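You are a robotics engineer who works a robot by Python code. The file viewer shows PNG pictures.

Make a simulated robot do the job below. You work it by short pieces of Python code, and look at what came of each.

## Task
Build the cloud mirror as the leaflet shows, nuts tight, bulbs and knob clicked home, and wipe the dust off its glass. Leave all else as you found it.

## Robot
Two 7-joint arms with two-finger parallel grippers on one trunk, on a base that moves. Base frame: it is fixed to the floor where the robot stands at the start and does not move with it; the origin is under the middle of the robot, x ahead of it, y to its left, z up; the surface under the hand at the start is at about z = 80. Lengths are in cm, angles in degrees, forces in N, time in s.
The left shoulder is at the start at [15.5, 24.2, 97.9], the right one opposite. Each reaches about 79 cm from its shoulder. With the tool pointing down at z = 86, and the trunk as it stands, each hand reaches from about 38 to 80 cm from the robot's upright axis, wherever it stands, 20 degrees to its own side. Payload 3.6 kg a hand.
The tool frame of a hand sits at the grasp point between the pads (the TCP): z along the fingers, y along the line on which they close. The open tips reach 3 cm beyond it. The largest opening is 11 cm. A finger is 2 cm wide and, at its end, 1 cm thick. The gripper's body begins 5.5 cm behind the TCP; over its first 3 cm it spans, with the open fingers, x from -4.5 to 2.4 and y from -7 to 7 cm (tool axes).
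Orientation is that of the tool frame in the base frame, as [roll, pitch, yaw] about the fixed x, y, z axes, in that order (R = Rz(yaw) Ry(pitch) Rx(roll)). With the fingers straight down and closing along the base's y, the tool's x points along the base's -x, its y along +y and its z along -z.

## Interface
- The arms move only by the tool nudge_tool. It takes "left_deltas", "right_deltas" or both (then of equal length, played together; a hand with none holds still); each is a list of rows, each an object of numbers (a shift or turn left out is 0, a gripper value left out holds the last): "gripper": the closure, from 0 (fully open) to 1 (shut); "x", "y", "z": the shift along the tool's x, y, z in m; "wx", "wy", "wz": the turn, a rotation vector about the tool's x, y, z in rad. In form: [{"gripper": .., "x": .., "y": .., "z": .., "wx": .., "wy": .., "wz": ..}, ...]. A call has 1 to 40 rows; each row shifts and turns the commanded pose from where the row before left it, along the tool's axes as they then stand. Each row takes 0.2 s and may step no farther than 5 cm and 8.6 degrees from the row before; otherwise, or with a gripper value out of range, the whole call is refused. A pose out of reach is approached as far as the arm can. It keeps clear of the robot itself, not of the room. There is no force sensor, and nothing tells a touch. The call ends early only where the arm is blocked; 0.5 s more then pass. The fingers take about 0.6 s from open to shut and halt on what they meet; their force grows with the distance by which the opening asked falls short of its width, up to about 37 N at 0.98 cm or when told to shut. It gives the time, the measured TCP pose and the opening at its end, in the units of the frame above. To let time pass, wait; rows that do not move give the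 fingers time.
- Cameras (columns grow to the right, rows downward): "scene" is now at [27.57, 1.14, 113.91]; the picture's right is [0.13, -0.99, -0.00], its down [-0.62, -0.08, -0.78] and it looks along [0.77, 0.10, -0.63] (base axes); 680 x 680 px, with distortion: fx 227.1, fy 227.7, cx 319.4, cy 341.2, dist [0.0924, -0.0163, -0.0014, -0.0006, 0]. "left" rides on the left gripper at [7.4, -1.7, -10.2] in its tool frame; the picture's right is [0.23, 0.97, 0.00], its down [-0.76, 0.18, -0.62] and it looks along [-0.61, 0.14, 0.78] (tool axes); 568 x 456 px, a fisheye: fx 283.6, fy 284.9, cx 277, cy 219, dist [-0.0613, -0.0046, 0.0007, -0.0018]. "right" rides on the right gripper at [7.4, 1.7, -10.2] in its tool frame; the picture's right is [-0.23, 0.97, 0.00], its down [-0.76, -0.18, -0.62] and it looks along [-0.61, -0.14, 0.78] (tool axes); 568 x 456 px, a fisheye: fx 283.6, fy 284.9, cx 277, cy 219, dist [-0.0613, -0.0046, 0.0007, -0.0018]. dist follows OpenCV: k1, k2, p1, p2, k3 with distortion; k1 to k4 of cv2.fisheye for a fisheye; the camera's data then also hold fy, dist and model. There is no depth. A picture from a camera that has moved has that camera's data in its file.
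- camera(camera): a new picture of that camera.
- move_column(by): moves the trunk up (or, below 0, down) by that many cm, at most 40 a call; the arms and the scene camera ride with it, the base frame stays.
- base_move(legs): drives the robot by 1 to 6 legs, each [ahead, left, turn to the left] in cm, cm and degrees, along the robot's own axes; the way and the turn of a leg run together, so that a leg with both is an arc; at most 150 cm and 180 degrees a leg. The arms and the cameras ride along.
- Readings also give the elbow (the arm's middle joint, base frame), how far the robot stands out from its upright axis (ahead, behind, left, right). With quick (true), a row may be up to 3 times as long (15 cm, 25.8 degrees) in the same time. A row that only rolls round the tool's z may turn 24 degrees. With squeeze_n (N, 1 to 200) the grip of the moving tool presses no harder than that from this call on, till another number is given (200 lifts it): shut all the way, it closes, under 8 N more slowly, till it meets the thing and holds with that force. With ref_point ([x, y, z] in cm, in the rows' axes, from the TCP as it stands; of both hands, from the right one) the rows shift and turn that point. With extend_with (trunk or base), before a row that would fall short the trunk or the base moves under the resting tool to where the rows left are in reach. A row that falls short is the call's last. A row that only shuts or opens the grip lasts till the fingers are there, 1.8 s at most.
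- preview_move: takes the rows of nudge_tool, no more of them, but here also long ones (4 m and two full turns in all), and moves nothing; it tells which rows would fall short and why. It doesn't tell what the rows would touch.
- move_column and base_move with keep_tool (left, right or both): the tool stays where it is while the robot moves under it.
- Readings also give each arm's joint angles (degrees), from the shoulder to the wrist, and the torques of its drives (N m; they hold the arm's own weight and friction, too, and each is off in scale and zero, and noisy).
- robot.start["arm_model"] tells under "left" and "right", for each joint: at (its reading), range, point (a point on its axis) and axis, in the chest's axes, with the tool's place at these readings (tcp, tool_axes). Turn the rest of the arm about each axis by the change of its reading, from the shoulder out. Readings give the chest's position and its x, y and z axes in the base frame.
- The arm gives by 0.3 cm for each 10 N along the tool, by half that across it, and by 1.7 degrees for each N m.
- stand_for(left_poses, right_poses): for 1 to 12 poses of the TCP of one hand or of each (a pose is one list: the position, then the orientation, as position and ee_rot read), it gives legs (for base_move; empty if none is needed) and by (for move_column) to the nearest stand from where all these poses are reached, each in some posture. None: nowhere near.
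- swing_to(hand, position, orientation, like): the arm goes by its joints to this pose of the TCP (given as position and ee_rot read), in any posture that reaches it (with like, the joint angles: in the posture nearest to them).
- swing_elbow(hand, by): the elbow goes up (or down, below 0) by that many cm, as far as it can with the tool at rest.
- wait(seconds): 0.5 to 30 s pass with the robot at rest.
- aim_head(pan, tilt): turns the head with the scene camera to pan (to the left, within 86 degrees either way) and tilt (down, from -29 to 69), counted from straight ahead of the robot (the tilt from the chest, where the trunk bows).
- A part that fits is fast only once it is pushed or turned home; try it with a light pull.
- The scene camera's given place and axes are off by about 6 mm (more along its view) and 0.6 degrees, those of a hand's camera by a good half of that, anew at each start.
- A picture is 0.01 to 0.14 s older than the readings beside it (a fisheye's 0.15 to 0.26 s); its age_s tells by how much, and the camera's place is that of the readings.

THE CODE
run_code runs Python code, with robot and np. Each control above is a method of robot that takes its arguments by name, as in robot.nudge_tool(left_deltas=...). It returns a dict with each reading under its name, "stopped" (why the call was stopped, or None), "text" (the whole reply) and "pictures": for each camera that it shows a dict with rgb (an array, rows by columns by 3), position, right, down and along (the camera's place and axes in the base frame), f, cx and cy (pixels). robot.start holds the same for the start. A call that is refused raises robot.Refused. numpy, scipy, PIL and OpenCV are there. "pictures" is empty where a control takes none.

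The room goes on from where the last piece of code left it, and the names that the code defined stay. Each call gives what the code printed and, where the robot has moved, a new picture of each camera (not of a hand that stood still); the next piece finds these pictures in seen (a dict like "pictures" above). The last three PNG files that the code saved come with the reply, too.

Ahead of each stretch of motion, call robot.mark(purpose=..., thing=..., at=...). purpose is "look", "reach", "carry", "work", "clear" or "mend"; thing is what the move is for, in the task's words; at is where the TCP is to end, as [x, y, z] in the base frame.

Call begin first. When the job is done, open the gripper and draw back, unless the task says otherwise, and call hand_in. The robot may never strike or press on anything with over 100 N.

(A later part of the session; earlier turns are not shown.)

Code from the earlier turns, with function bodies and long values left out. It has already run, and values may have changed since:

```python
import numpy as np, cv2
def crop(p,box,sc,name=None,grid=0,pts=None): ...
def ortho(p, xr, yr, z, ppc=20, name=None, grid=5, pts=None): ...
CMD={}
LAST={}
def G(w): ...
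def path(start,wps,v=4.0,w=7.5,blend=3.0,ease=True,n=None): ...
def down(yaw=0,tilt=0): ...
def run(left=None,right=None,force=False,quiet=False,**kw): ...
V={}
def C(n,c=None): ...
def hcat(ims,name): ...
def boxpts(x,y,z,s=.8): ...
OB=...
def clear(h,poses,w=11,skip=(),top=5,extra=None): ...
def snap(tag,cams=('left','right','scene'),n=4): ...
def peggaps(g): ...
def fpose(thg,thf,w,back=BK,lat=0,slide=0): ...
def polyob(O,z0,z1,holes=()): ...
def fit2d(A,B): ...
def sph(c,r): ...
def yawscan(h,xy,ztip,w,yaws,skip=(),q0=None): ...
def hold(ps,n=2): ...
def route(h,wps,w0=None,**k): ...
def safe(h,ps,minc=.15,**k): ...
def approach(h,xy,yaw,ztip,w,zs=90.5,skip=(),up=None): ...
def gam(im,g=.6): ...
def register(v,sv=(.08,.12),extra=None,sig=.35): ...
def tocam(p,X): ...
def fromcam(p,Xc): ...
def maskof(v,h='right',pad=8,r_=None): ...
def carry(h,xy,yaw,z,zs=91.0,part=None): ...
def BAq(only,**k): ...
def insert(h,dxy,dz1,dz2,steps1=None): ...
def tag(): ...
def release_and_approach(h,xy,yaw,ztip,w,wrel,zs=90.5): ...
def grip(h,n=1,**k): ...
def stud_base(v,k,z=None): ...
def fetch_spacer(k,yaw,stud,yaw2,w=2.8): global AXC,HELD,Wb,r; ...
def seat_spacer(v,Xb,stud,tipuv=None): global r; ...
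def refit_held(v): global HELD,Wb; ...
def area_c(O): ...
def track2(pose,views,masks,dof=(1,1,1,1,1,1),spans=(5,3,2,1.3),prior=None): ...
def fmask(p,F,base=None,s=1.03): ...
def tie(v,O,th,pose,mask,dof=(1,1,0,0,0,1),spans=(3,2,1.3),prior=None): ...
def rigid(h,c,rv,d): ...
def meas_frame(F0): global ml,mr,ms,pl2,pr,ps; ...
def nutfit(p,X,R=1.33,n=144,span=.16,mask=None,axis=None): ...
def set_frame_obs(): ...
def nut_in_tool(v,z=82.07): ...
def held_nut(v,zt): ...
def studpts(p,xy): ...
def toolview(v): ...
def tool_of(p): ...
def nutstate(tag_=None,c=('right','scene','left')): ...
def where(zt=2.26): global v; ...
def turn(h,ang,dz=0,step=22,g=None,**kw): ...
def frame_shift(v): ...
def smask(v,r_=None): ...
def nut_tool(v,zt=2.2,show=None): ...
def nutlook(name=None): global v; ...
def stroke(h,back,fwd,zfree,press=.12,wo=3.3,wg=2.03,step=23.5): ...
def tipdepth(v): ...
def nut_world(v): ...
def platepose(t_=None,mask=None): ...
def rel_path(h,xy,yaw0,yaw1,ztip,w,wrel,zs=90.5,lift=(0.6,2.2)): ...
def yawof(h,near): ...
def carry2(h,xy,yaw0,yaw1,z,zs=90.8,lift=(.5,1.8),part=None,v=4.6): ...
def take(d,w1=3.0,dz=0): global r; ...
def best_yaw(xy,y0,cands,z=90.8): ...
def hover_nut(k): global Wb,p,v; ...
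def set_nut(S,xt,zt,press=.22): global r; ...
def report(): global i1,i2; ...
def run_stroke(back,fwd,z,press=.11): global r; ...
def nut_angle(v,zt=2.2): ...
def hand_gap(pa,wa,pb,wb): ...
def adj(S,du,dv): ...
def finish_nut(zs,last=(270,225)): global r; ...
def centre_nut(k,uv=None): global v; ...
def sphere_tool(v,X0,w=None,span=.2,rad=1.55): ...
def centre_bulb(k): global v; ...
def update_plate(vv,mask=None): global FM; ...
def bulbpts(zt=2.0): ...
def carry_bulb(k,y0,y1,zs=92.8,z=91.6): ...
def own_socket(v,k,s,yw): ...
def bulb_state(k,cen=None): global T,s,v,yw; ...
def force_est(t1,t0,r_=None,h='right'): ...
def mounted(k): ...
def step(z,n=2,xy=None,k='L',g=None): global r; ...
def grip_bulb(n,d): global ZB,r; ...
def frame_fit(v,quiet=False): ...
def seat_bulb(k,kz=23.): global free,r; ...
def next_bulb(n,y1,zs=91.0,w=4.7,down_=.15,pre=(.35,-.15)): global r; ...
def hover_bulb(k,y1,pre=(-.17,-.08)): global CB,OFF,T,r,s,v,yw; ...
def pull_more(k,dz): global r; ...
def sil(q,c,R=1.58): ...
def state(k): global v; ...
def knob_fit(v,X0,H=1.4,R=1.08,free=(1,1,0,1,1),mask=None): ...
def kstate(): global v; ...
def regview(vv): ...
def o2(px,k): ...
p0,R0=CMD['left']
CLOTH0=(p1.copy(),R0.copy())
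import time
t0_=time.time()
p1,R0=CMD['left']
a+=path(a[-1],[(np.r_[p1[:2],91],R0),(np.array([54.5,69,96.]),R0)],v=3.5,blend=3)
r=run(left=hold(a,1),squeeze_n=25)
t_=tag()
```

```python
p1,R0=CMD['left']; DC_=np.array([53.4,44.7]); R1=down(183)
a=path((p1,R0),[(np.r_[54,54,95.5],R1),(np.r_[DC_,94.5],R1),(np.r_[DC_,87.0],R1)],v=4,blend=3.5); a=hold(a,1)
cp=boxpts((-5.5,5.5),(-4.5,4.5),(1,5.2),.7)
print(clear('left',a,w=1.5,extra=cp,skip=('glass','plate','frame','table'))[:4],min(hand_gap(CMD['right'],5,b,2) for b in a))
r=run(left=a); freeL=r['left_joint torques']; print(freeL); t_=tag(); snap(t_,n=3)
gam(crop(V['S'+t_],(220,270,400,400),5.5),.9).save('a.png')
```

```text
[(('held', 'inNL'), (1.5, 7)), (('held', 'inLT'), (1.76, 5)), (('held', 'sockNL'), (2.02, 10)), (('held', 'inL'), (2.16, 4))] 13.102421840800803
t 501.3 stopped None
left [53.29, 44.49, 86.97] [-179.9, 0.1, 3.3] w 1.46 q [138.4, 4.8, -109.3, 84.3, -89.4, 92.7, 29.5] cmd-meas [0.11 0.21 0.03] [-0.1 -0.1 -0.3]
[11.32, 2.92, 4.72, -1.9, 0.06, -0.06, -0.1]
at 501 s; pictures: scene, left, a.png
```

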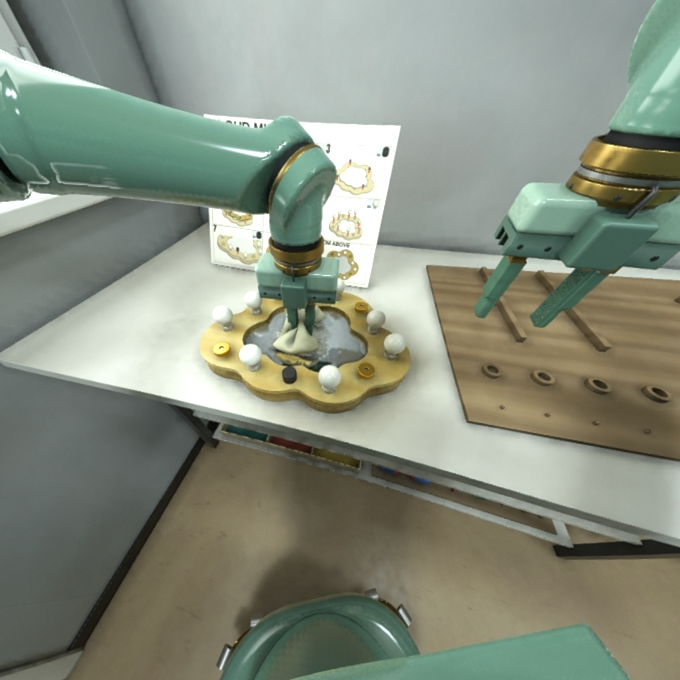

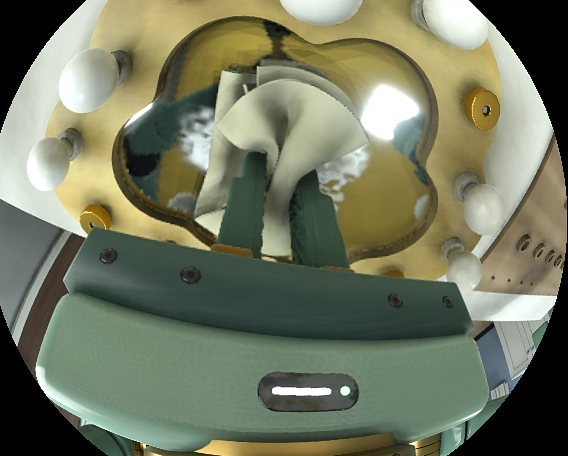

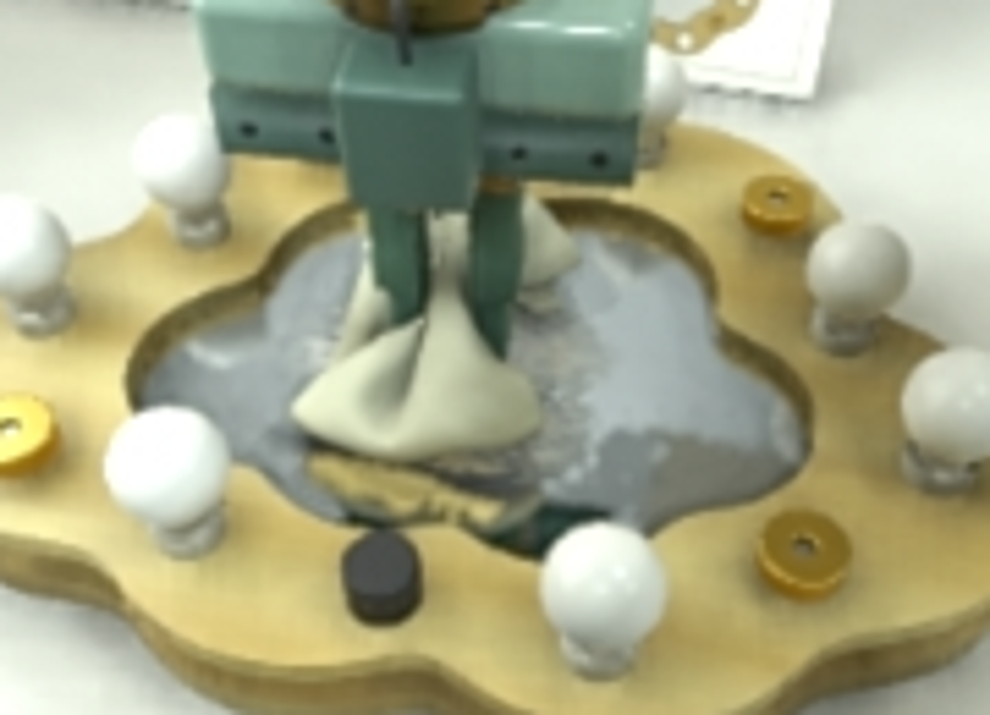

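```python
robot.mark(purpose='work',thing='dust on the glass',at=np.r_[DC_,86.0].tolist())
p1,R1=CMD['left']
r=run(left=hold([(np.r_[p1[:2],z],R1) for z in(86.5,86.15,86.0)],1)); print(force_est(r['left_joint torques'],freeL,h='left')[0],r['left_joint torques']); t_=tag(); snap(t_,n=3)
gam(crop(V['S'+t_],(220,270,400,400),5.5),.9).save('a.png')
```

```text
t 502.2 stopped None
left [53.46, 44.64, 86.18] [-180.0, -0.1, 3.2] w 1.46 q [137.7, 4.8, -109.5, 84.4, -89.8, 91.9, 30.1] cmd-meas [-0.06  0.06 -0.18] [-0.   0.1 -0.2]
[ 0.38  0.3  -3.7 ] [10.11, 2.43, 3.38, -1.58, 0.0, -0.05, -0.09]
at 502 s; pictures: scene, left, a.png
```

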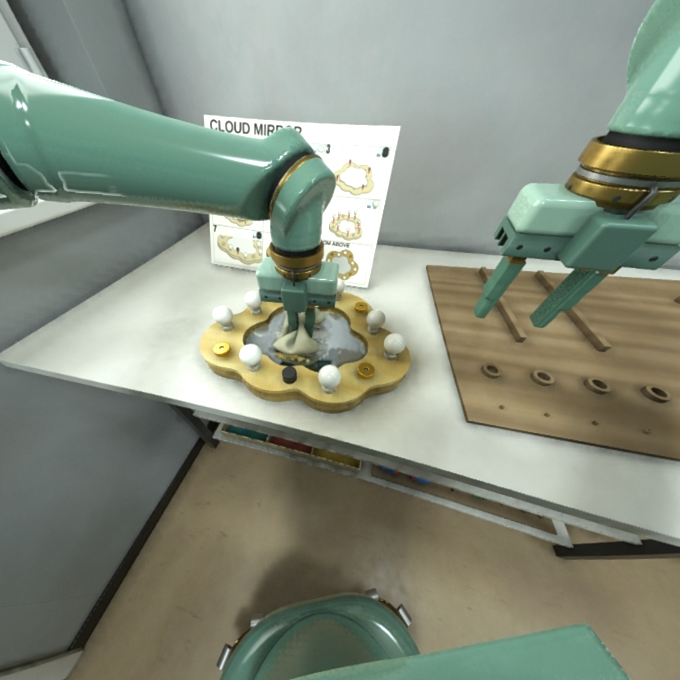

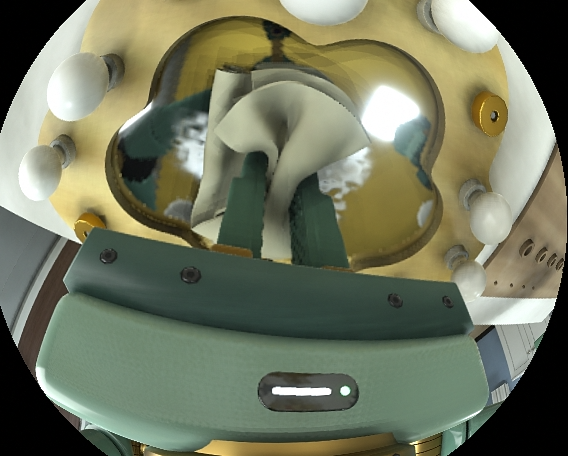

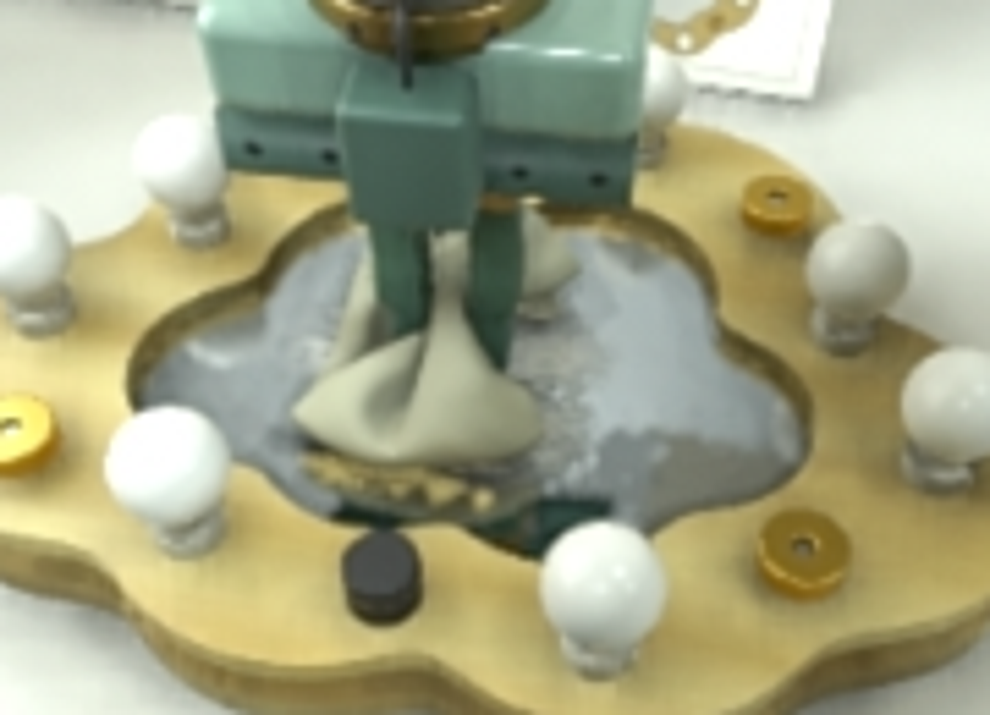

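```python
p1,R1=CMD['left']; c0=np.array([53.3,44.4])
def oval(c,ax,ay,ph0,turns,n,z,r0=1,r1=1,ramp=.25):
    out=[]
    for i in range(1,n+1):
        s=i/n; k=r0+(r1-r0)*min(1,s/ramp); ph=np.radians(ph0+360*turns*s)
        out.append((np.r_[c+k*np.array([ax*np.cos(ph),ay*np.sin(ph)]),z],R1))
    return out
a=oval(c0,2.0,4.2,0,1.75,30,85.95,r0=0,ramp=.2); print([np.round(np.linalg.norm(x[0]-y[0]),1) for x,y in zip(a[:-1],a[1:])])
r=run(left=hold(a,1)); print(force_est(r['left_joint torques'],freeL,h='left')[0]); t_=tag(); snap(t_,n=3)
gam(crop(V['S'+t_],(220,270,400,400),5.5),.9).save('a.png')
```

```text
[np.float64(0.7), np.float64(0.9), np.float64(1.0), np.float64(0.8), np.float64(0.7), np.float64(1.2), np.float64(1.4), np.float64(1.5), np.float64(1.5), np.float64(1.3), np.float64(1.0), np.float64(0.7), np.float64(0.8), np.float64(1.1), np.float64(1.3), np.float64(1.5), np.float64(1.5), np.float64(1.4), np.float64(1.1), np.float64(0.9), np.float64(0.7), np.float64(0.9), np.float64(1.2), np.float64(1.4), np.float64(1.5), np.float64(1.5), np.float64(1.3), np.float64(1.0), np.float64(0.8)]
t 508.6 stopped None
left [53.17, 40.21, 86.13] [179.9, -0.1, 3.3] w 1.46 q [136.8, -1.4, -107.4, 80.6, -90.0, 93.0, 32.9] cmd-meas [ 0.13 -0.01 -0.18] [ 0.1  0.1 -0.3]
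[ 1.48 -0.89 -5.8 ]
at 509 s; pictures: scene, left, a.png
```

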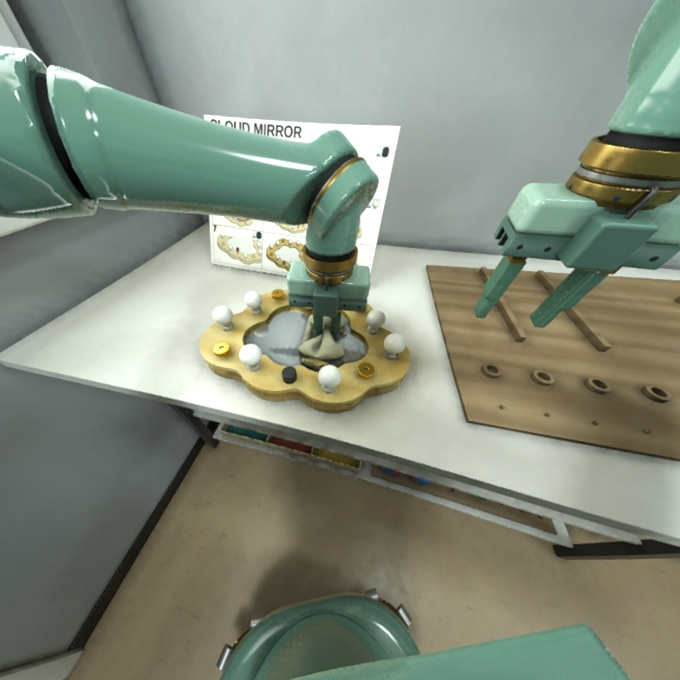

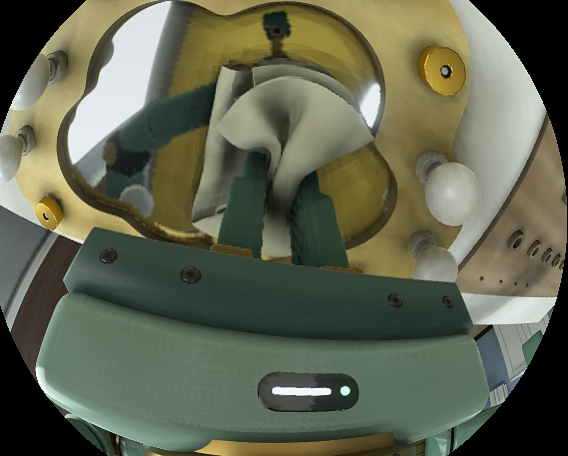

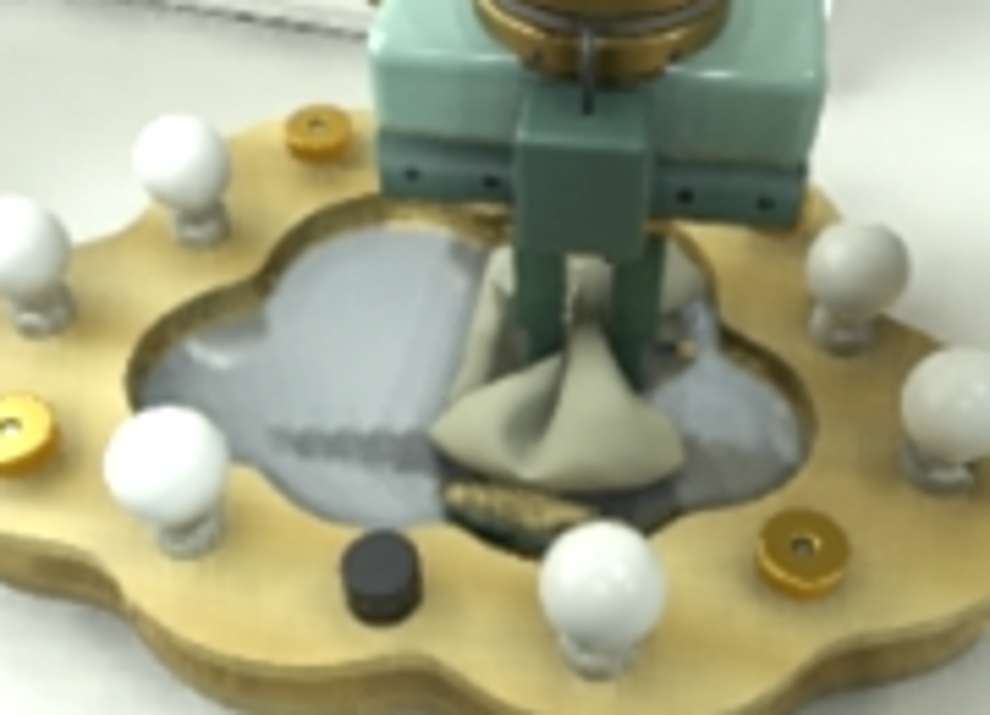

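```python
p1,R1=CMD['left']; z=85.95
a=path((p1,R1),[(np.r_[55.2,40.2,z],R1),(np.r_[54.2,39.0,z],R1),(np.r_[51.4,39.2,z],R1),(np.r_[51.2,42.0,z],R1),(np.r_[53.3,45.0,z],R1),(np.r_[53.3,48.6,z],R1)],v=1.4,blend=1.0); print(len(a))
r=run(left=hold(a,2)); print(force_est(r['left_joint torques'],freeL,h='left')[0]); t_=tag(); snap(t_,n=6)
gam(crop(V['S'+t_],(220,270,400,400),5.5),.9).save('a.png')
hcat([gam(ortho(C(c+t_),(44,63),(31,56),82.52,ppc=26),1.1) for c in'LR'],'b.png')
```

```text
13
t 511.7 stopped None
left [53.4, 48.52, 86.16] [179.8, -0.3, 3.3] w 1.46 q [138.5, 10.7, -111.0, 87.9, -90.1, 91.2, 27.5] cmd-meas [-0.1   0.08 -0.21] [ 0.2  0.3 -0.3]
[ 0.13 -0.73 -4.52]
at 512 s; pictures: scene, left, a.png, b.png
```

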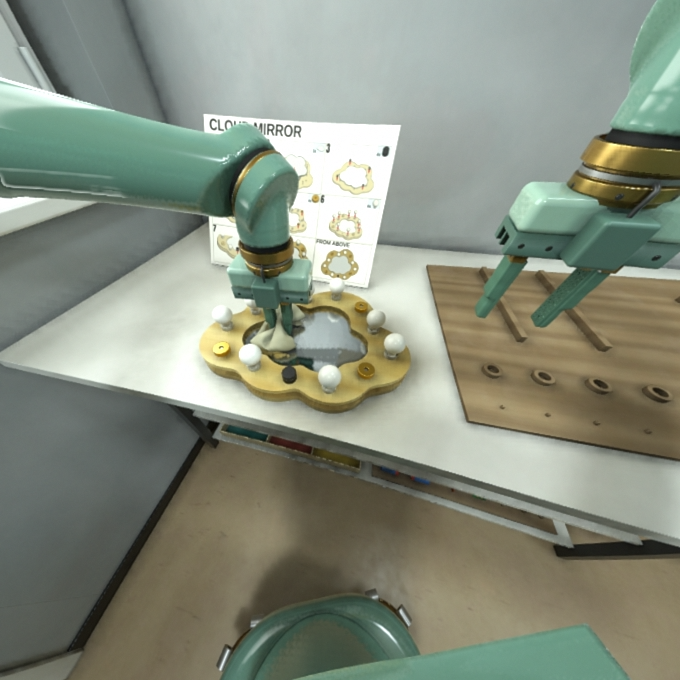

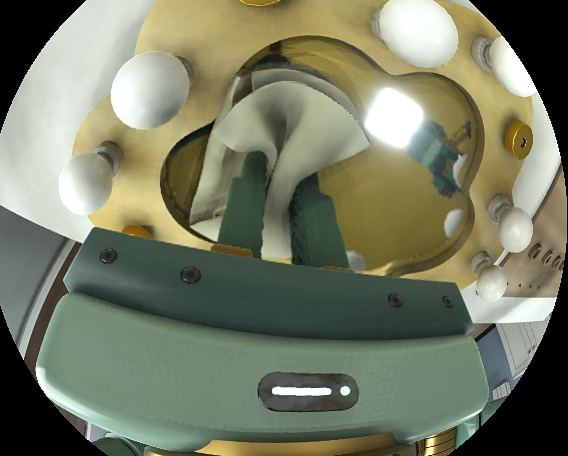

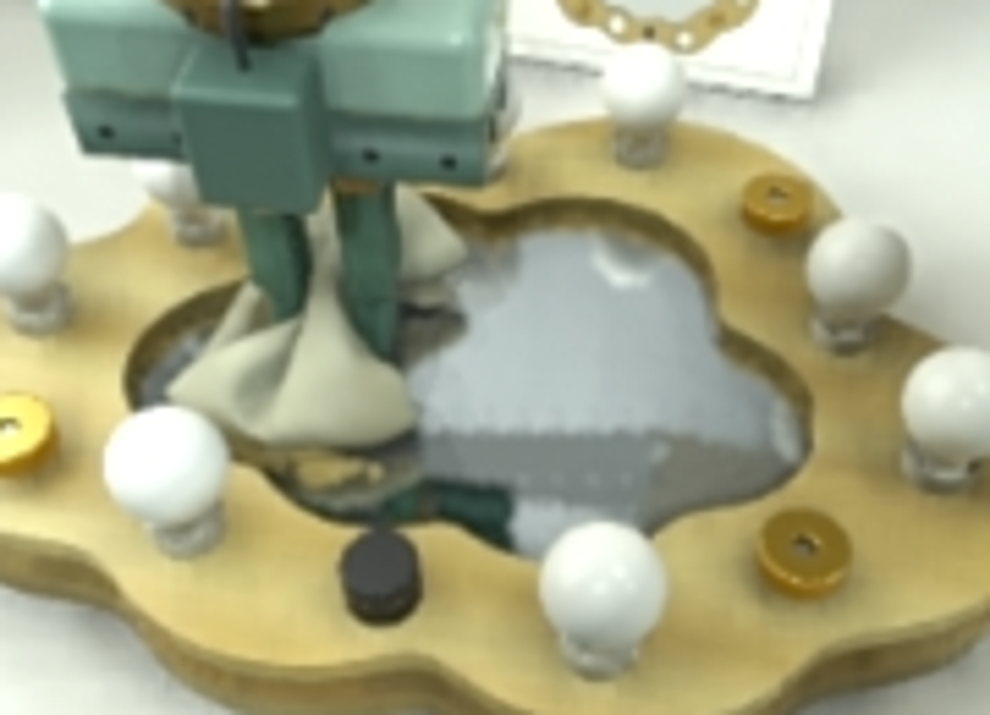

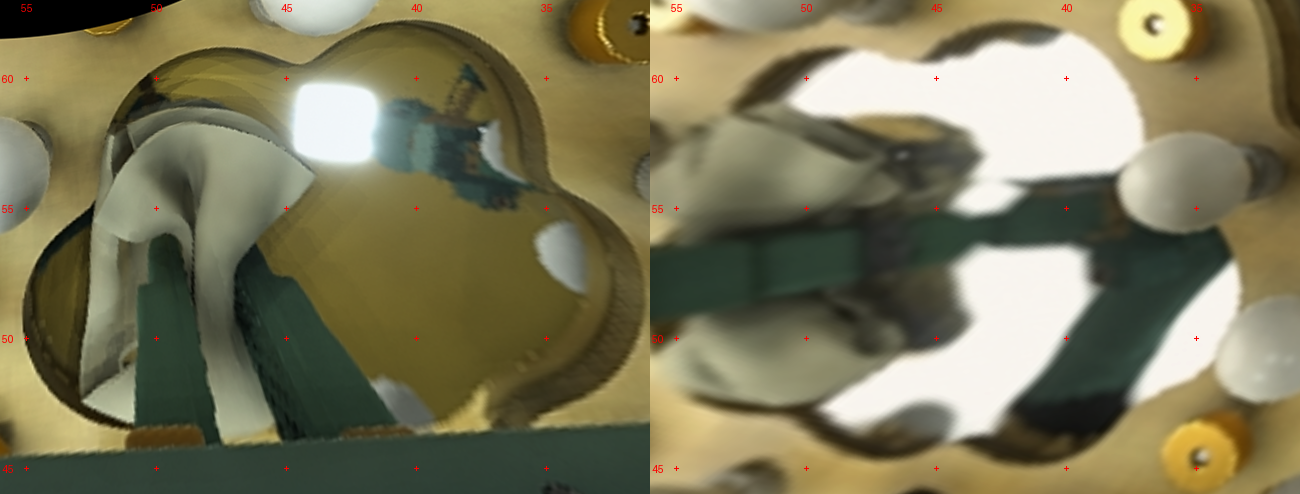

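```python
import inspect
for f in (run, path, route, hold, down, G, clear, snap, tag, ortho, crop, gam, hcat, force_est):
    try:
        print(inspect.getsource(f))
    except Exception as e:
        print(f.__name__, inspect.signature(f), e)
print(CMD)
print(CLOTH0)
print(cp.min(0), cp.max(0))
```

```text
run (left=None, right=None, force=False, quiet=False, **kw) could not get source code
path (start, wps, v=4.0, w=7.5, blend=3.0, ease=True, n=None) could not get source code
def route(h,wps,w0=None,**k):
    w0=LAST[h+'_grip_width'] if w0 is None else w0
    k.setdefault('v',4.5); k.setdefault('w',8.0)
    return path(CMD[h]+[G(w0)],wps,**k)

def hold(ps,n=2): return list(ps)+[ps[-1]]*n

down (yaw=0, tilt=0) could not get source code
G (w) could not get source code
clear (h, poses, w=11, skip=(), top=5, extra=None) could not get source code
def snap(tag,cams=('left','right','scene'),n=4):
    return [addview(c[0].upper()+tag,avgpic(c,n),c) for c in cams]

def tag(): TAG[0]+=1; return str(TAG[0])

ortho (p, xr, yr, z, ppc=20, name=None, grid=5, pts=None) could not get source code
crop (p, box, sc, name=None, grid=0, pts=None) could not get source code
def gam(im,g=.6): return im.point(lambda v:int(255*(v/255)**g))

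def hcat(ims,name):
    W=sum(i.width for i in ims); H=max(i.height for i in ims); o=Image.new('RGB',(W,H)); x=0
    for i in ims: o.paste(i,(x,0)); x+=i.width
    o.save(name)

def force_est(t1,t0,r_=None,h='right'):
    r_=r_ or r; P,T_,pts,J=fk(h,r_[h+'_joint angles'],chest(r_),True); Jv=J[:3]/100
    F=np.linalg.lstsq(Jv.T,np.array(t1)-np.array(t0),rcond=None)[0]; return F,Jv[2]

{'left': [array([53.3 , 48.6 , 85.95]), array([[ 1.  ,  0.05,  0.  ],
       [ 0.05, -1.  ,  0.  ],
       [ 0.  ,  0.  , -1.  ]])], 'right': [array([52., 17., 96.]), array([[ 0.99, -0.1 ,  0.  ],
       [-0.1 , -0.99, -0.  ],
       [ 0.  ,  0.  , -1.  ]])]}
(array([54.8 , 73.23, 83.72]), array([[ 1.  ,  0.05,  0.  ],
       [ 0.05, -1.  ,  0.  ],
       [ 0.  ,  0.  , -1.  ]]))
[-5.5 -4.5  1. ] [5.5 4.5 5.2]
at 512 s; pictures: none, as the robot has not moved
```

```python
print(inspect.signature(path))
print({k:v for k,v in LAST.items() if 'left' in k and 'joint' not in k and 'torq' not in k})
R0=CLOTH0[1]
g_now=1.0
print(G(1.46),G(11),G(0))
try:
    print(GRIP)
except Exception as e: print(e)
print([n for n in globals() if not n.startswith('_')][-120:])
```

```text
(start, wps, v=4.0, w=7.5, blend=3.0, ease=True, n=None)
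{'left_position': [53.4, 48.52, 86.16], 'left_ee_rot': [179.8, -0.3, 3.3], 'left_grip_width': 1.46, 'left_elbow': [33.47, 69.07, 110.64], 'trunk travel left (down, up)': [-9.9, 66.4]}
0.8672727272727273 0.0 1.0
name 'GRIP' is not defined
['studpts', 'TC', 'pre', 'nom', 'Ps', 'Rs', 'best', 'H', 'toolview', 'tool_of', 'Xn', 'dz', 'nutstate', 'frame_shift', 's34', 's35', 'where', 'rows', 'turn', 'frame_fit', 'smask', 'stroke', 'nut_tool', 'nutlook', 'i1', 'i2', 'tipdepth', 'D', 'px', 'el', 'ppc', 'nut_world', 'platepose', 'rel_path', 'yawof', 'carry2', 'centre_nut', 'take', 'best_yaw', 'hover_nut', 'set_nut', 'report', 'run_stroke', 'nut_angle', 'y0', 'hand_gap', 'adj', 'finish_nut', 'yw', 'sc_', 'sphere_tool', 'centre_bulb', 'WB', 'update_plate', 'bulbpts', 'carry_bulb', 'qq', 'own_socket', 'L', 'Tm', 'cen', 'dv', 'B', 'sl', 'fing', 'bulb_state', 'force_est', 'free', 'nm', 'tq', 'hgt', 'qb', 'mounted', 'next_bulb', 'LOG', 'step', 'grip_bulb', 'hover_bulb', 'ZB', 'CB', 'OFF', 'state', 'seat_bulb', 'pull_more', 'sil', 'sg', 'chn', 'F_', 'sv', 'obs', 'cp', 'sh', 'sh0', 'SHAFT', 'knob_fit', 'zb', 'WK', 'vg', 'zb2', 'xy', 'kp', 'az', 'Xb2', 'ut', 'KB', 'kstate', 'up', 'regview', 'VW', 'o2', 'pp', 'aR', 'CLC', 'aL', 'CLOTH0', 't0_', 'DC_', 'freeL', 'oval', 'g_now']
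at 512 s; pictures: none, as the robot has not moved
```

```python
A=lambda *a: np.array(a,float)
wps=[[A(53.3,47.0,88.0),R0,1.0],[A(53.3,47.0,95.5),R0,1.0],[A(54.4,67.0,95.5),R0,1.0]]
ps=route('left',wps,w0=0,v=3.5,blend=2.5)
for p in ps: print(np.round(p[0],2),round(p[2],2))
print(clear('left',ps[3:],w=1.5,extra=cp))
```

```text
[53.3  47.48 87.45] 1.0
[53.3  47.   90.71] 1.0
[53.31 47.13 94.  ] 1.0
[53.41 49.07 95.48] 1.0
[53.6  52.47 95.5 ] 1.0
[53.79 55.89 95.5 ] 1.0
[53.98 59.31 95.5 ] 1.0
[54.16 62.73 95.5 ] 1.0
[54.32 65.63 95.5 ] 1.0
[54.4 67.  95.5] 1.0
[(('held', 'inL'), (2.16, 2)), (('held', 'inLT'), (2.17, 1)), (('held', 'inNL'), (3.18, 0)), (('held', 'inTL'), (3.69, 0)), (('tip', 'inL'), (4.4, 3))]
at 512 s; pictures: none, as the robot has not moved
```

```python
robot.mark(purpose='carry',thing='cloth',at=[54.8,73.2,84.0])
r=run(left=ps)
t=tag(); vs=snap(t,n=6)
print(t,vs)
print(r['left_position'],r['left_grip_width'])
```

```text
t 514.3 stopped None
left [54.31, 66.87, 95.43] [180.0, 0.1, 3.3] w 1.46 q [148.5, 27.0, -118.4, 76.9, -91.1, 107.2, -7.4] cmd-meas [0.09 0.13 0.07] [ 0.  -0.1 -0.3]
168 [{'position': array([ 61.52,  68.84, 105.55]), 'right': array([ 0.28, -0.96,  0.  ]), 'down': array([-0.75, -0.22,  0.62]), 'along': array([-0.6 , -0.18, -0.78]), 'f': 283.6, 'cx': 277.0, 'cy': 219.0, 'fy': 284.9, 'dist': array([-0.06, -0.  ,  0.  , -0.  ]), 'model': 'fisheye', 'age_s': 0.196, 'rgb': array([[[0, 1, 0],
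        [0, 0, 0],
        [0, 1, 0],
        ...,
        [0, 0, 1],
        [0, 0, 1],
        [0, 0, 1]],

       [[1, 1, 0],
        [0, 0, 0],
        [0, 0, 0],
        ...,
        [0, 0, 0],
        [0, 0, 0],
        [0, 0, 1]],

       [[0, 0, 0],
        [0, 0, 0],
        [0, 0, 0],
        ...,
        [0, 0, 0],
        [0, 0, 0],
        [0, 0, 1]],

       ...,

       [[0, 0, 0],
        [0, 0, 0],
        [0, 0, 0],
        ...,
        [0, 0, 0],
        [0, 0, 0],
        [1, 1, 0]],

       [[0, 0, 0],
        [0, 0, 0],
        [0, 0, 0],
        ...,
        [0, 0, 0],
        [0, 1, 0],
        [0, 1, 0]],

       [[1, 0, 1],
        [0, 1, 0],
        [0, 0, 1],
        ...,
        [0, 0, 0],
        [1, 0, 0],
        [0, 1, 0]]], shape=(456, 568, 3), dtype=uint8), 'cam': 'left', 'name': 'L168', 'grp': None}, {'position': array([ 58.94,  14.73, 106.25]), 'right': array([-0.34, -0.94,  0.  ]), 'down': array([-0.74,  0.26,  0.62]), 'along': array([-0.59,  0.21, -0.78]), 'f': 283.6, 'cx': 277.0, 'cy': 219.0, 'fy': 284.9, 'dist': array([-0.06, -0.  ,  0.  , -0.  ]), 'model': 'fisheye', 'age_s': 0.237, 'rgb': array([[[0, 0, 0],
        [0, 0, 1],
        [1, 1, 1],
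        ...,
        [0, 0, 0],
        [0, 0, 0],
        [0, 1, 0]],

       [[0, 0, 0],
        [0, 0, 0],
        [1, 0, 0],
        ...,
        [0, 0, 0],
        [1, 0, 0],
        [0, 0, 0]],

       [[0, 0, 1],
        [0, 0, 0],
        [1, 0, 0],
        ...,
        [0, 0, 1],
        [0, 0, 0],
        [0, 1, 0]],

       ...,

       [[0, 0, 0],
        [0, 0, 0],
        [0, 0, 0],
        ...,
        [0, 0, 0],
        [0, 0, 0],
        [0, 0, 0]],

       [[0, 0, 0],
        [0, 1, 1],
        [0, 0, 0],
        ...,
        [0, 0, 0],
        [0, 0, 0],
        [0, 0, 0]],

       [[1, 0, 1],
        [0, 0, 0],
        [0, 0, 0],
        ...,
        [0, 0, 0],
        [0, 0, 0],
        [1, 1, 0]]], shape=(456, 568, 3), dtype=uint8), 'cam': 'right', 'name': 'R168', 'grp': None}, {'position': array([ 25.94,  36.74, 112.34]), 'right': array([ 0.17, -0.99,  0.  ]), 'down': array([-0.73, -0.13, -0.67]), 'along': array([ 0.66,  0.11, -0.74]), 'f': 227.1, 'cx': 319.4, 'cy': 341.2, 'fy': 227.7, 'dist': array([ 0.09, -0.02, -0.  , -0.  ,  0.  ]), 'model': 'radial', 'age_s': 0.097, 'rgb': array([[[107, 151, 131],
        [108, 151, 133],
        [108, 152, 133],
        ...,
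        [117, 158, 135],
        [117, 158, 135],
        [114, 155, 132]],

       [[107, 150, 131],
        [107, 151, 132],
        [107, 151, 132],
        ...,
        [117, 157, 135],
        [116, 157, 134],
        [115, 156, 133]],

       [[106, 149, 131],
        [107, 150, 131],
        [107, 151, 132],
        ...,
        [117, 158, 135],
        [116, 157, 134],
        [114, 155, 132]],

       ...,

       [[ 97, 100,  89],
        [101, 104,  92],
        [105, 108,  97],
        ...,
        [141, 130, 106],
        [141, 130, 106],
        [140, 130, 106]],

       [[110, 113, 100],
        [113, 116, 104],
        [115, 118, 105],
        ...,
        [140, 130, 106],
        [140, 130, 106],
        [140, 130, 106]],

       [[114, 117, 104],
        [114, 118, 105],
        [115, 118, 105],
        ...,
        [141, 130, 107],
        [140, 130, 106],
        [140, 129, 105]]], shape=(680, 680, 3), dtype=uint8), 'cam': 'scene', 'name': 'S168', 'grp': None}]
[54.31, 66.87, 95.43] 1.46
at 514 s; pictures: scene, left
```

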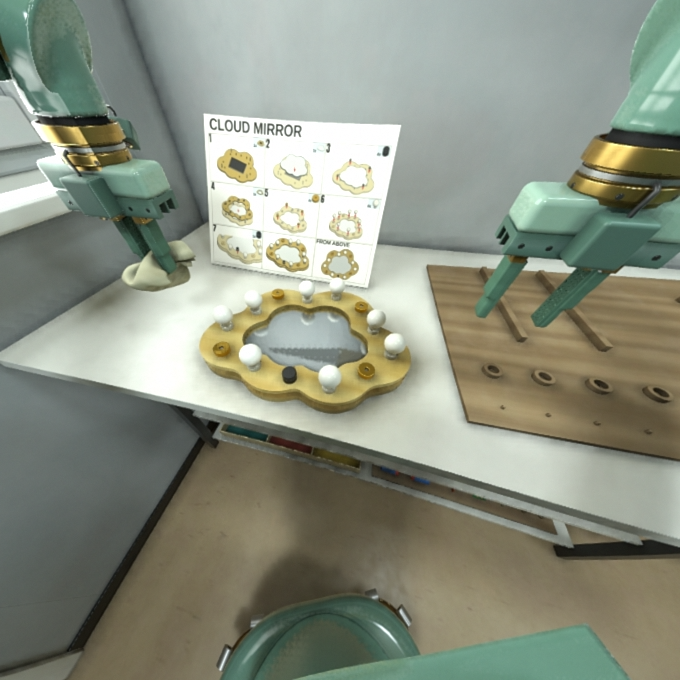

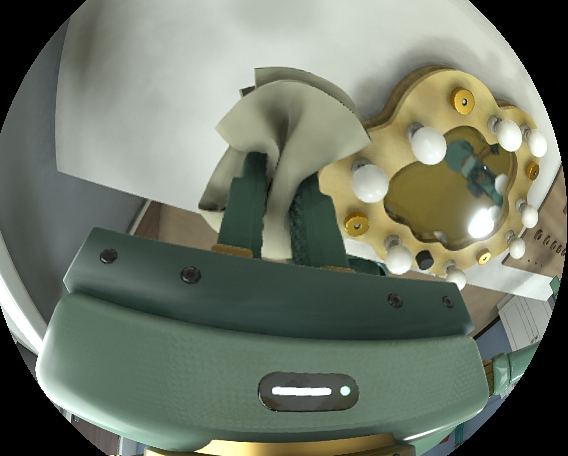

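```python
from PIL import Image
def cr(v,box,sc):
    return Image.fromarray(v['rgb']).crop(box).resize(((box[2]-box[0])*sc,(box[3]-box[1])*sc),Image.BICUBIC)
cr(vs[2],(230,290,390,385),8).save('chk_s.png')
gam(cr(vs[0],(370,110,530,265),7),.7).save('chk_l.png')
Image.fromarray(vs[1]['rgb']).resize((1136,912),Image.BICUBIC).save('chk_r.png')
```

```text
at 514 s; pictures: chk_s.png, chk_l.png, chk_r.png
```

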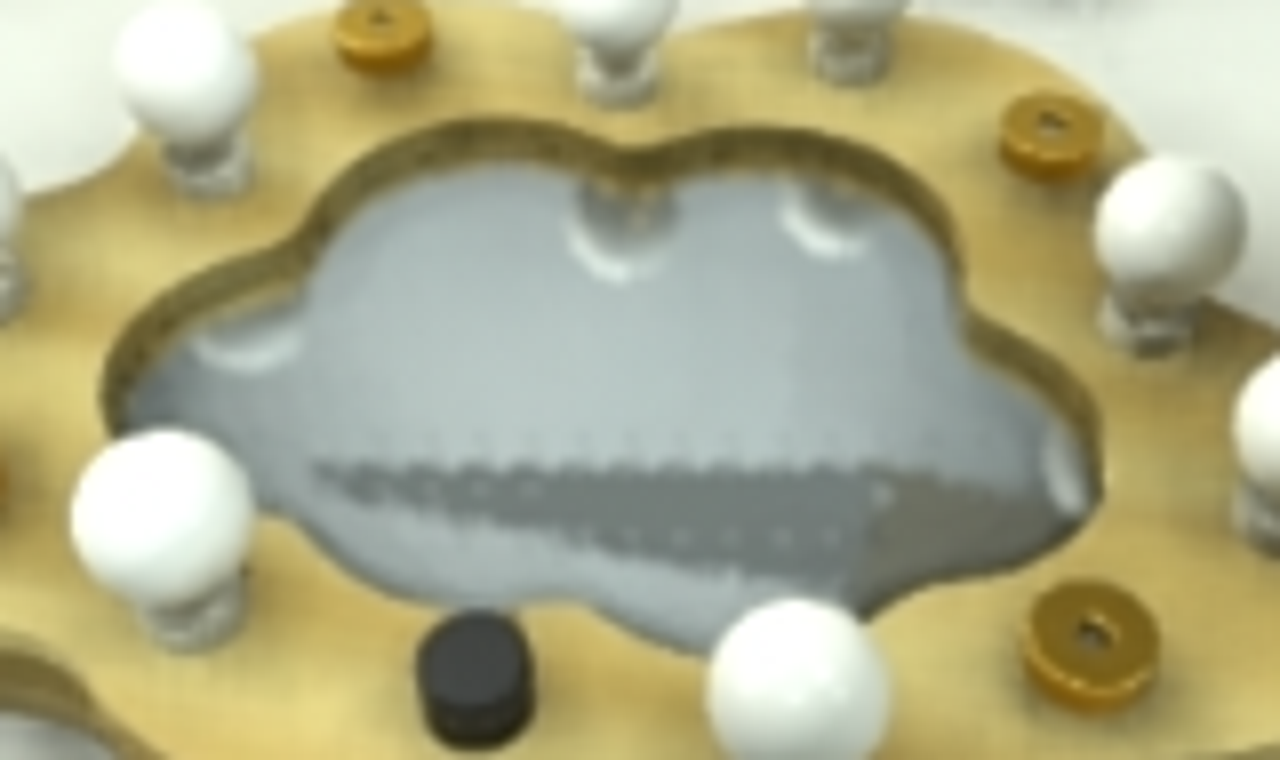

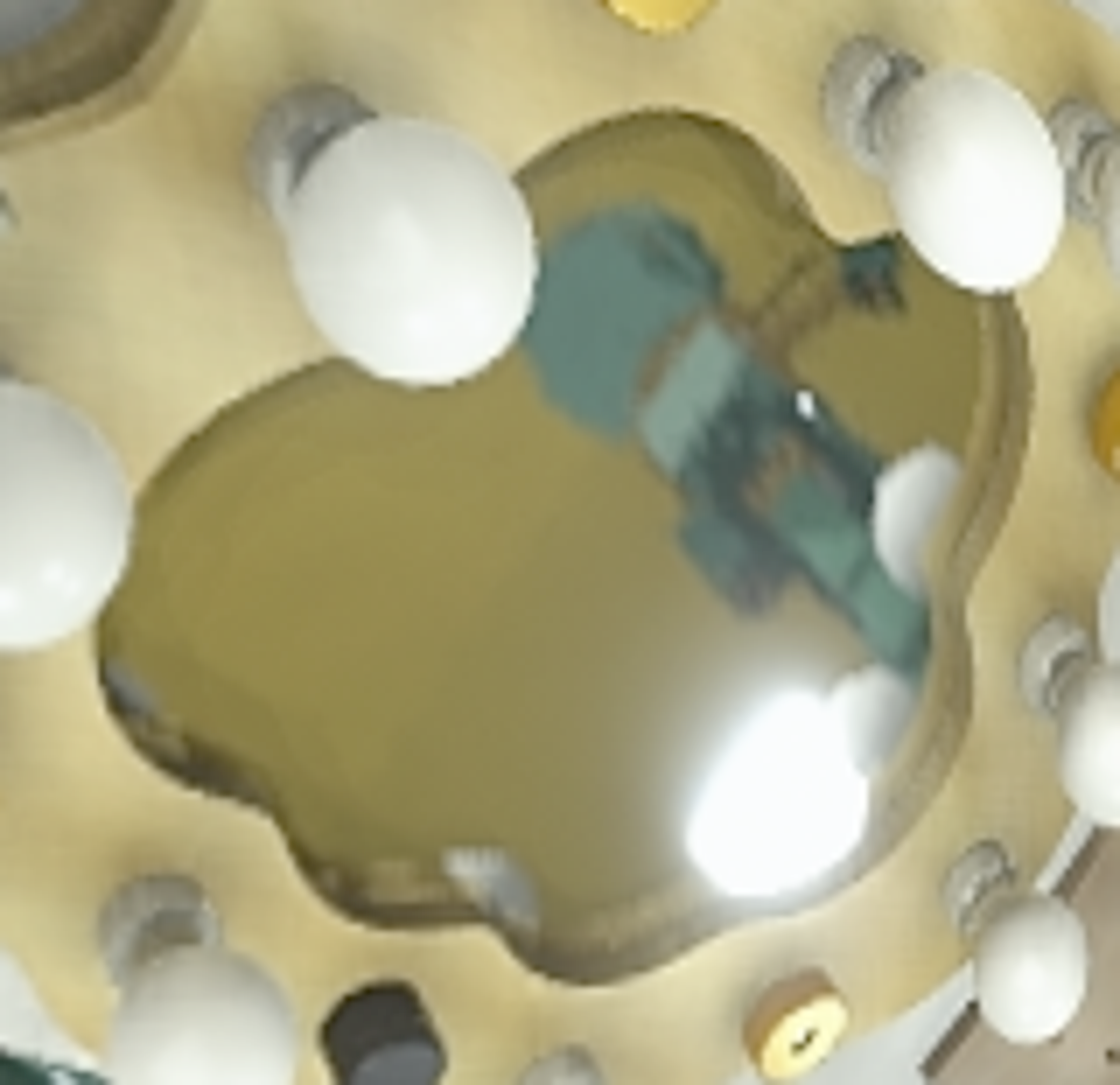

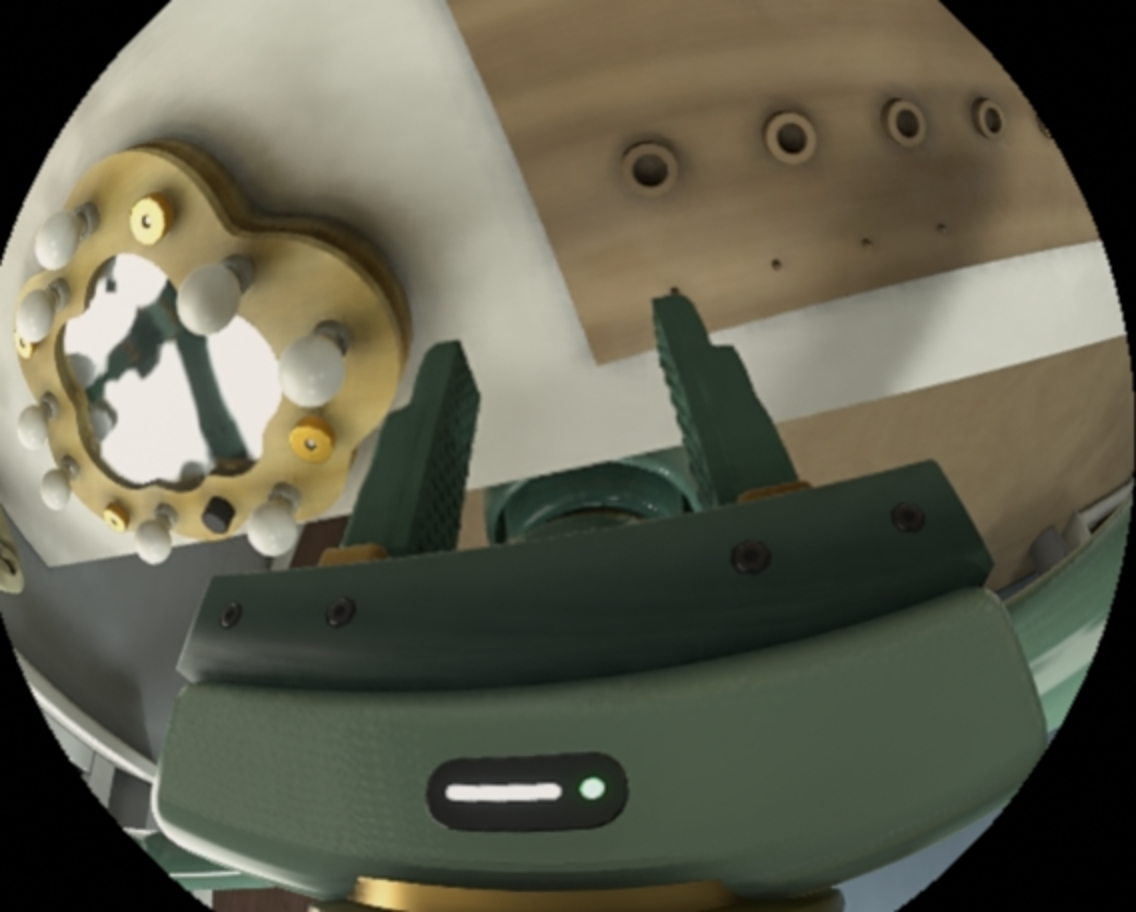

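```python
names=[n for n in V if n[1:].isdigit() and int(n[1:])>=158]
for n in names: print(n,np.round(V[n]['position'],1))
ims=[]
for n in ['S160','S161','S162','S163']:
    if n in V: ims.append(cr(V[n],(230,290,390,385),4))
o=Image.new('RGB',(1280,760))
for i,im in enumerate(ims): o.paste(im,((i%2)*640,(i//2)*380))
o.save('before.png')
```

```text
R158 [51.  41.7 97.2]
S158 [ 25.9  36.8 112.4]
R159 [50.9 41.7 97.2]
S159 [ 25.9  36.8 112.5]
L160 [61.9 74.8 96.3]
R160 [ 58.9  14.7 106.3]
S160 [ 25.8  36.7 112.7]
L161 [61.9 75.2 93.8]
R161 [ 58.9  14.7 106.2]
S161 [ 25.8  36.7 112.7]
L162 [62.  75.2 93.8]
R162 [ 58.9  14.7 106.2]
S162 [ 25.7  36.7 112.7]
L163 [ 61.7  71.  106. ]
R163 [ 58.9  14.7 106.2]
S163 [ 25.8  36.7 112.7]
L164 [60.7 46.6 96.9]
R164 [ 58.9  14.7 106.2]
S164 [ 25.9  36.7 112.4]
L165 [60.7 46.6 96.2]
R165 [ 58.9  14.7 106.2]
S165 [ 25.8  36.7 112.5]
L166 [60.5 42.2 96.3]
R166 [ 58.9  14.7 106.3]
S166 [ 25.8  36.7 112.5]
L167 [60.7 50.7 96.4]
R167 [ 58.9  14.7 106.3]
S167 [ 25.9  36.7 112.4]
L168 [ 61.5  68.8 105.6]
R168 [ 58.9  14.7 106.2]
S168 [ 25.9  36.7 112.3]
at 514 s; pictures: before.png
```

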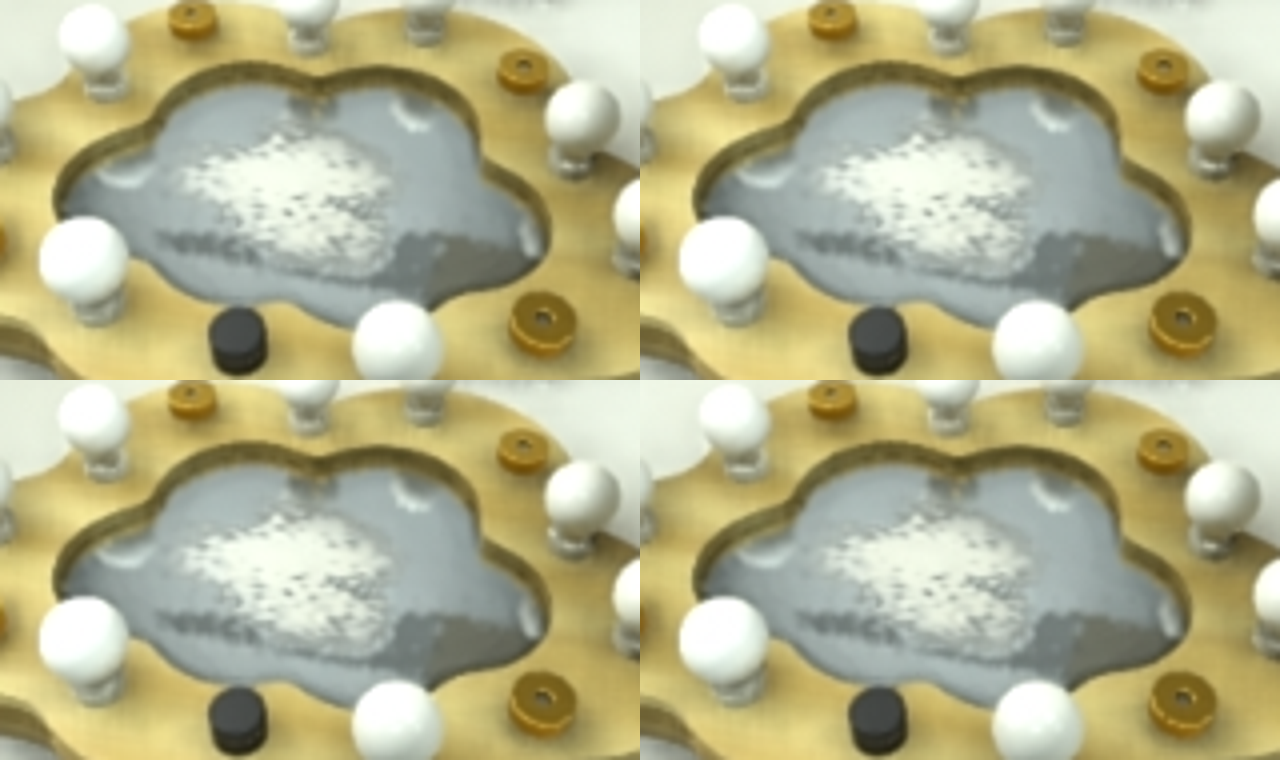

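```python
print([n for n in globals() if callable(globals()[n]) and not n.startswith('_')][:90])
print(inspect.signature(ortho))
ims=[]
for n in ['S163','S168','L163','L168','L166','L167']:
    im=ortho(V[n],(45,61),(34,54),82.52,ppc=22)
    if not isinstance(im,Image.Image): im=Image.fromarray(im)
    ims.append(im)
W,H_=ims[0].size
o=Image.new('RGB',(W*2,H_*3))
for i,im in enumerate(ims): o.paste(im,((i%2)*W,(i//2)*H_))
o.save('cmp.png'); print(o.size)
```

```text
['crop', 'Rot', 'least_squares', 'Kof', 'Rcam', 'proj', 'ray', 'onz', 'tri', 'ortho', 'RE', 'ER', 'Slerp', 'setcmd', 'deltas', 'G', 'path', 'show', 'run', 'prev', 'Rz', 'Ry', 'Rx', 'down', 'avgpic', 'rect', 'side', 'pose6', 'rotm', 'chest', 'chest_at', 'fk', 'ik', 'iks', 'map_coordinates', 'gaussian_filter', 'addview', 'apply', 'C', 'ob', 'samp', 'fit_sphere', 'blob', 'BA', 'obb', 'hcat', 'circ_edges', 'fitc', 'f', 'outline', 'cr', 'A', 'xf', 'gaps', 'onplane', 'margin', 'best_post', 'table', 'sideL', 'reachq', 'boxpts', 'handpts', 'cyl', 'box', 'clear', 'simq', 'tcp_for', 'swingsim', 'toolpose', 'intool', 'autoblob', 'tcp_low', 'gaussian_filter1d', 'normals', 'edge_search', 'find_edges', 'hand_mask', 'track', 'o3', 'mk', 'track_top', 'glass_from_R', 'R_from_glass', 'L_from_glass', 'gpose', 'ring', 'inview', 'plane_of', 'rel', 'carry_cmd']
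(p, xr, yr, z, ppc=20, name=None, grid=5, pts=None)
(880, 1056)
at 514 s; pictures: cmp.png
```

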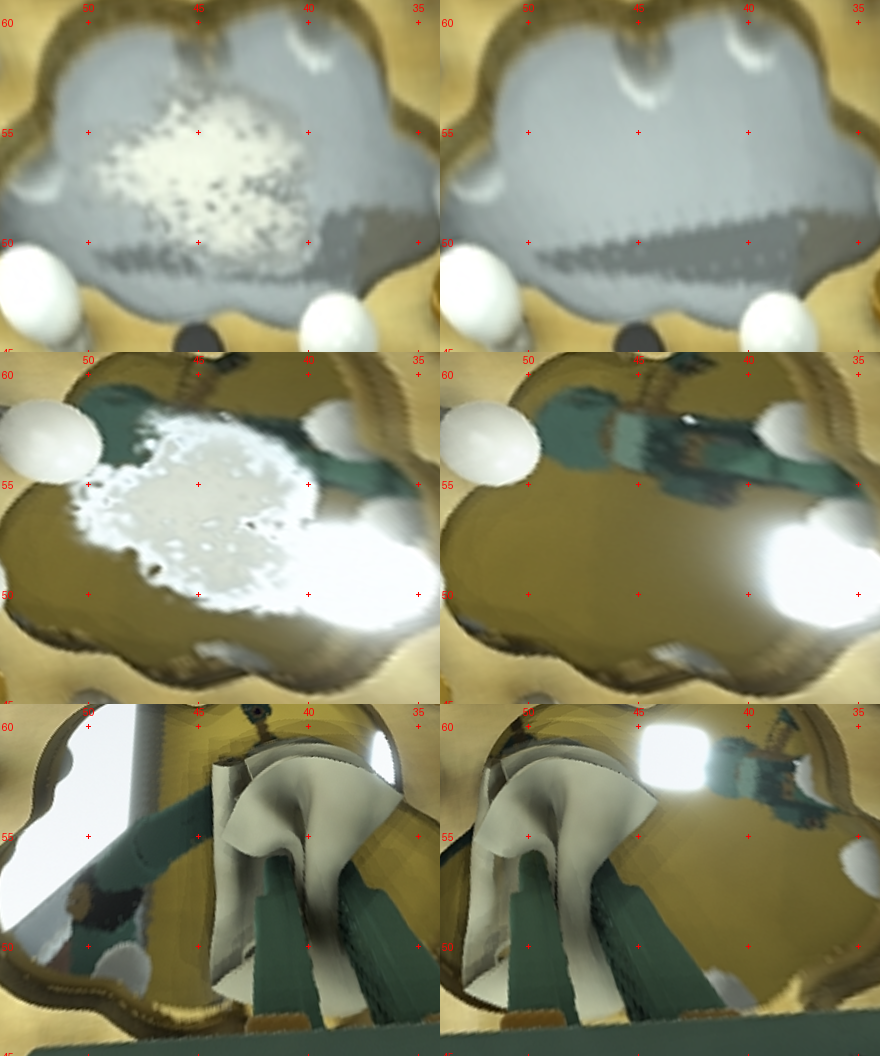

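```python
robot.mark(purpose='carry',thing='cloth',at=[54.8,73.2,84.1])
wps=[[A(54.8,73.2,92.0),R0,1.0],[A(54.8,73.2,84.1),R0,1.0]]
ps=route('left',wps,w0=0,v=3.0,blend=2.5)
for p in ps: print(np.round(p[0],2),round(p[2],2))
print(clear('left',ps,w=11,extra=cp))
r=run(left=ps)
robot.mark(purpose='clear',thing='cloth',at=[54.8,73.2,96.0])
P0=A(54.8,73.2,84.1)
ps=[[P0,R0,G(4)],[P0,R0,G(7)],[P0,R0,G(10)],[P0+A(0,0,.3),R0,G(11)]]+path([P0+A(0,0,.3),R0,G(11)],[[A(54.8,73.2,96.0),R0,G(11)]],v=3.0)
print(clear('left',ps,w=11))
r=run(left=ps,squeeze_n=200)
t=tag(); vs=snap(t,n=4); print(t)
```

```text
[54.48 68.24 94.8 ] 1.0
[54.63 70.49 93.53] 1.0
[54.75 72.41 92.06] 1.0
[54.8  73.18 89.92] 1.0
[54.8  73.2  87.34] 1.0
[54.8  73.2  85.14] 1.0
[54.8 73.2 84.1] 1.0
[(('held', 'table'), (-0.9, 6)), (('tip', 'table'), (0.8, 6)), (('finger', 'table'), (3.0, 6)), (('held', 'inL'), (4.7, 0)), (('held', 'frame'), (6.33, 0))]
t 516.0 stopped None
left [54.75, 73.02, 84.23] [179.9, -0.1, 3.1] w 1.46 q [137.8, 33.6, -122.3, 78.8, -93.3, 93.1, -5.9] cmd-meas [ 0.05  0.18 -0.13] [ 0.1  0.1 -0.1]
[(('tip', 'table'), (0.8, 2)), (('finger', 'table'), (3.0, 0)), (('finger', 'frame'), (5.3, 3)), (('tip', 'frame'), (5.75, 3)), (('finger', 'plate'), (5.75, 3))]
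t 523.7 stopped None
left [54.77, 73.19, 95.81] [179.9, 0.0, 3.1] w 11.02 q [148.9, 29.2, -123.1, 69.2, -91.5, 109.6, -19.4] cmd-meas [0.03 0.01 0.19] [ 0.1  0.  -0.1]
169
at 524 s; pictures: scene, left
```

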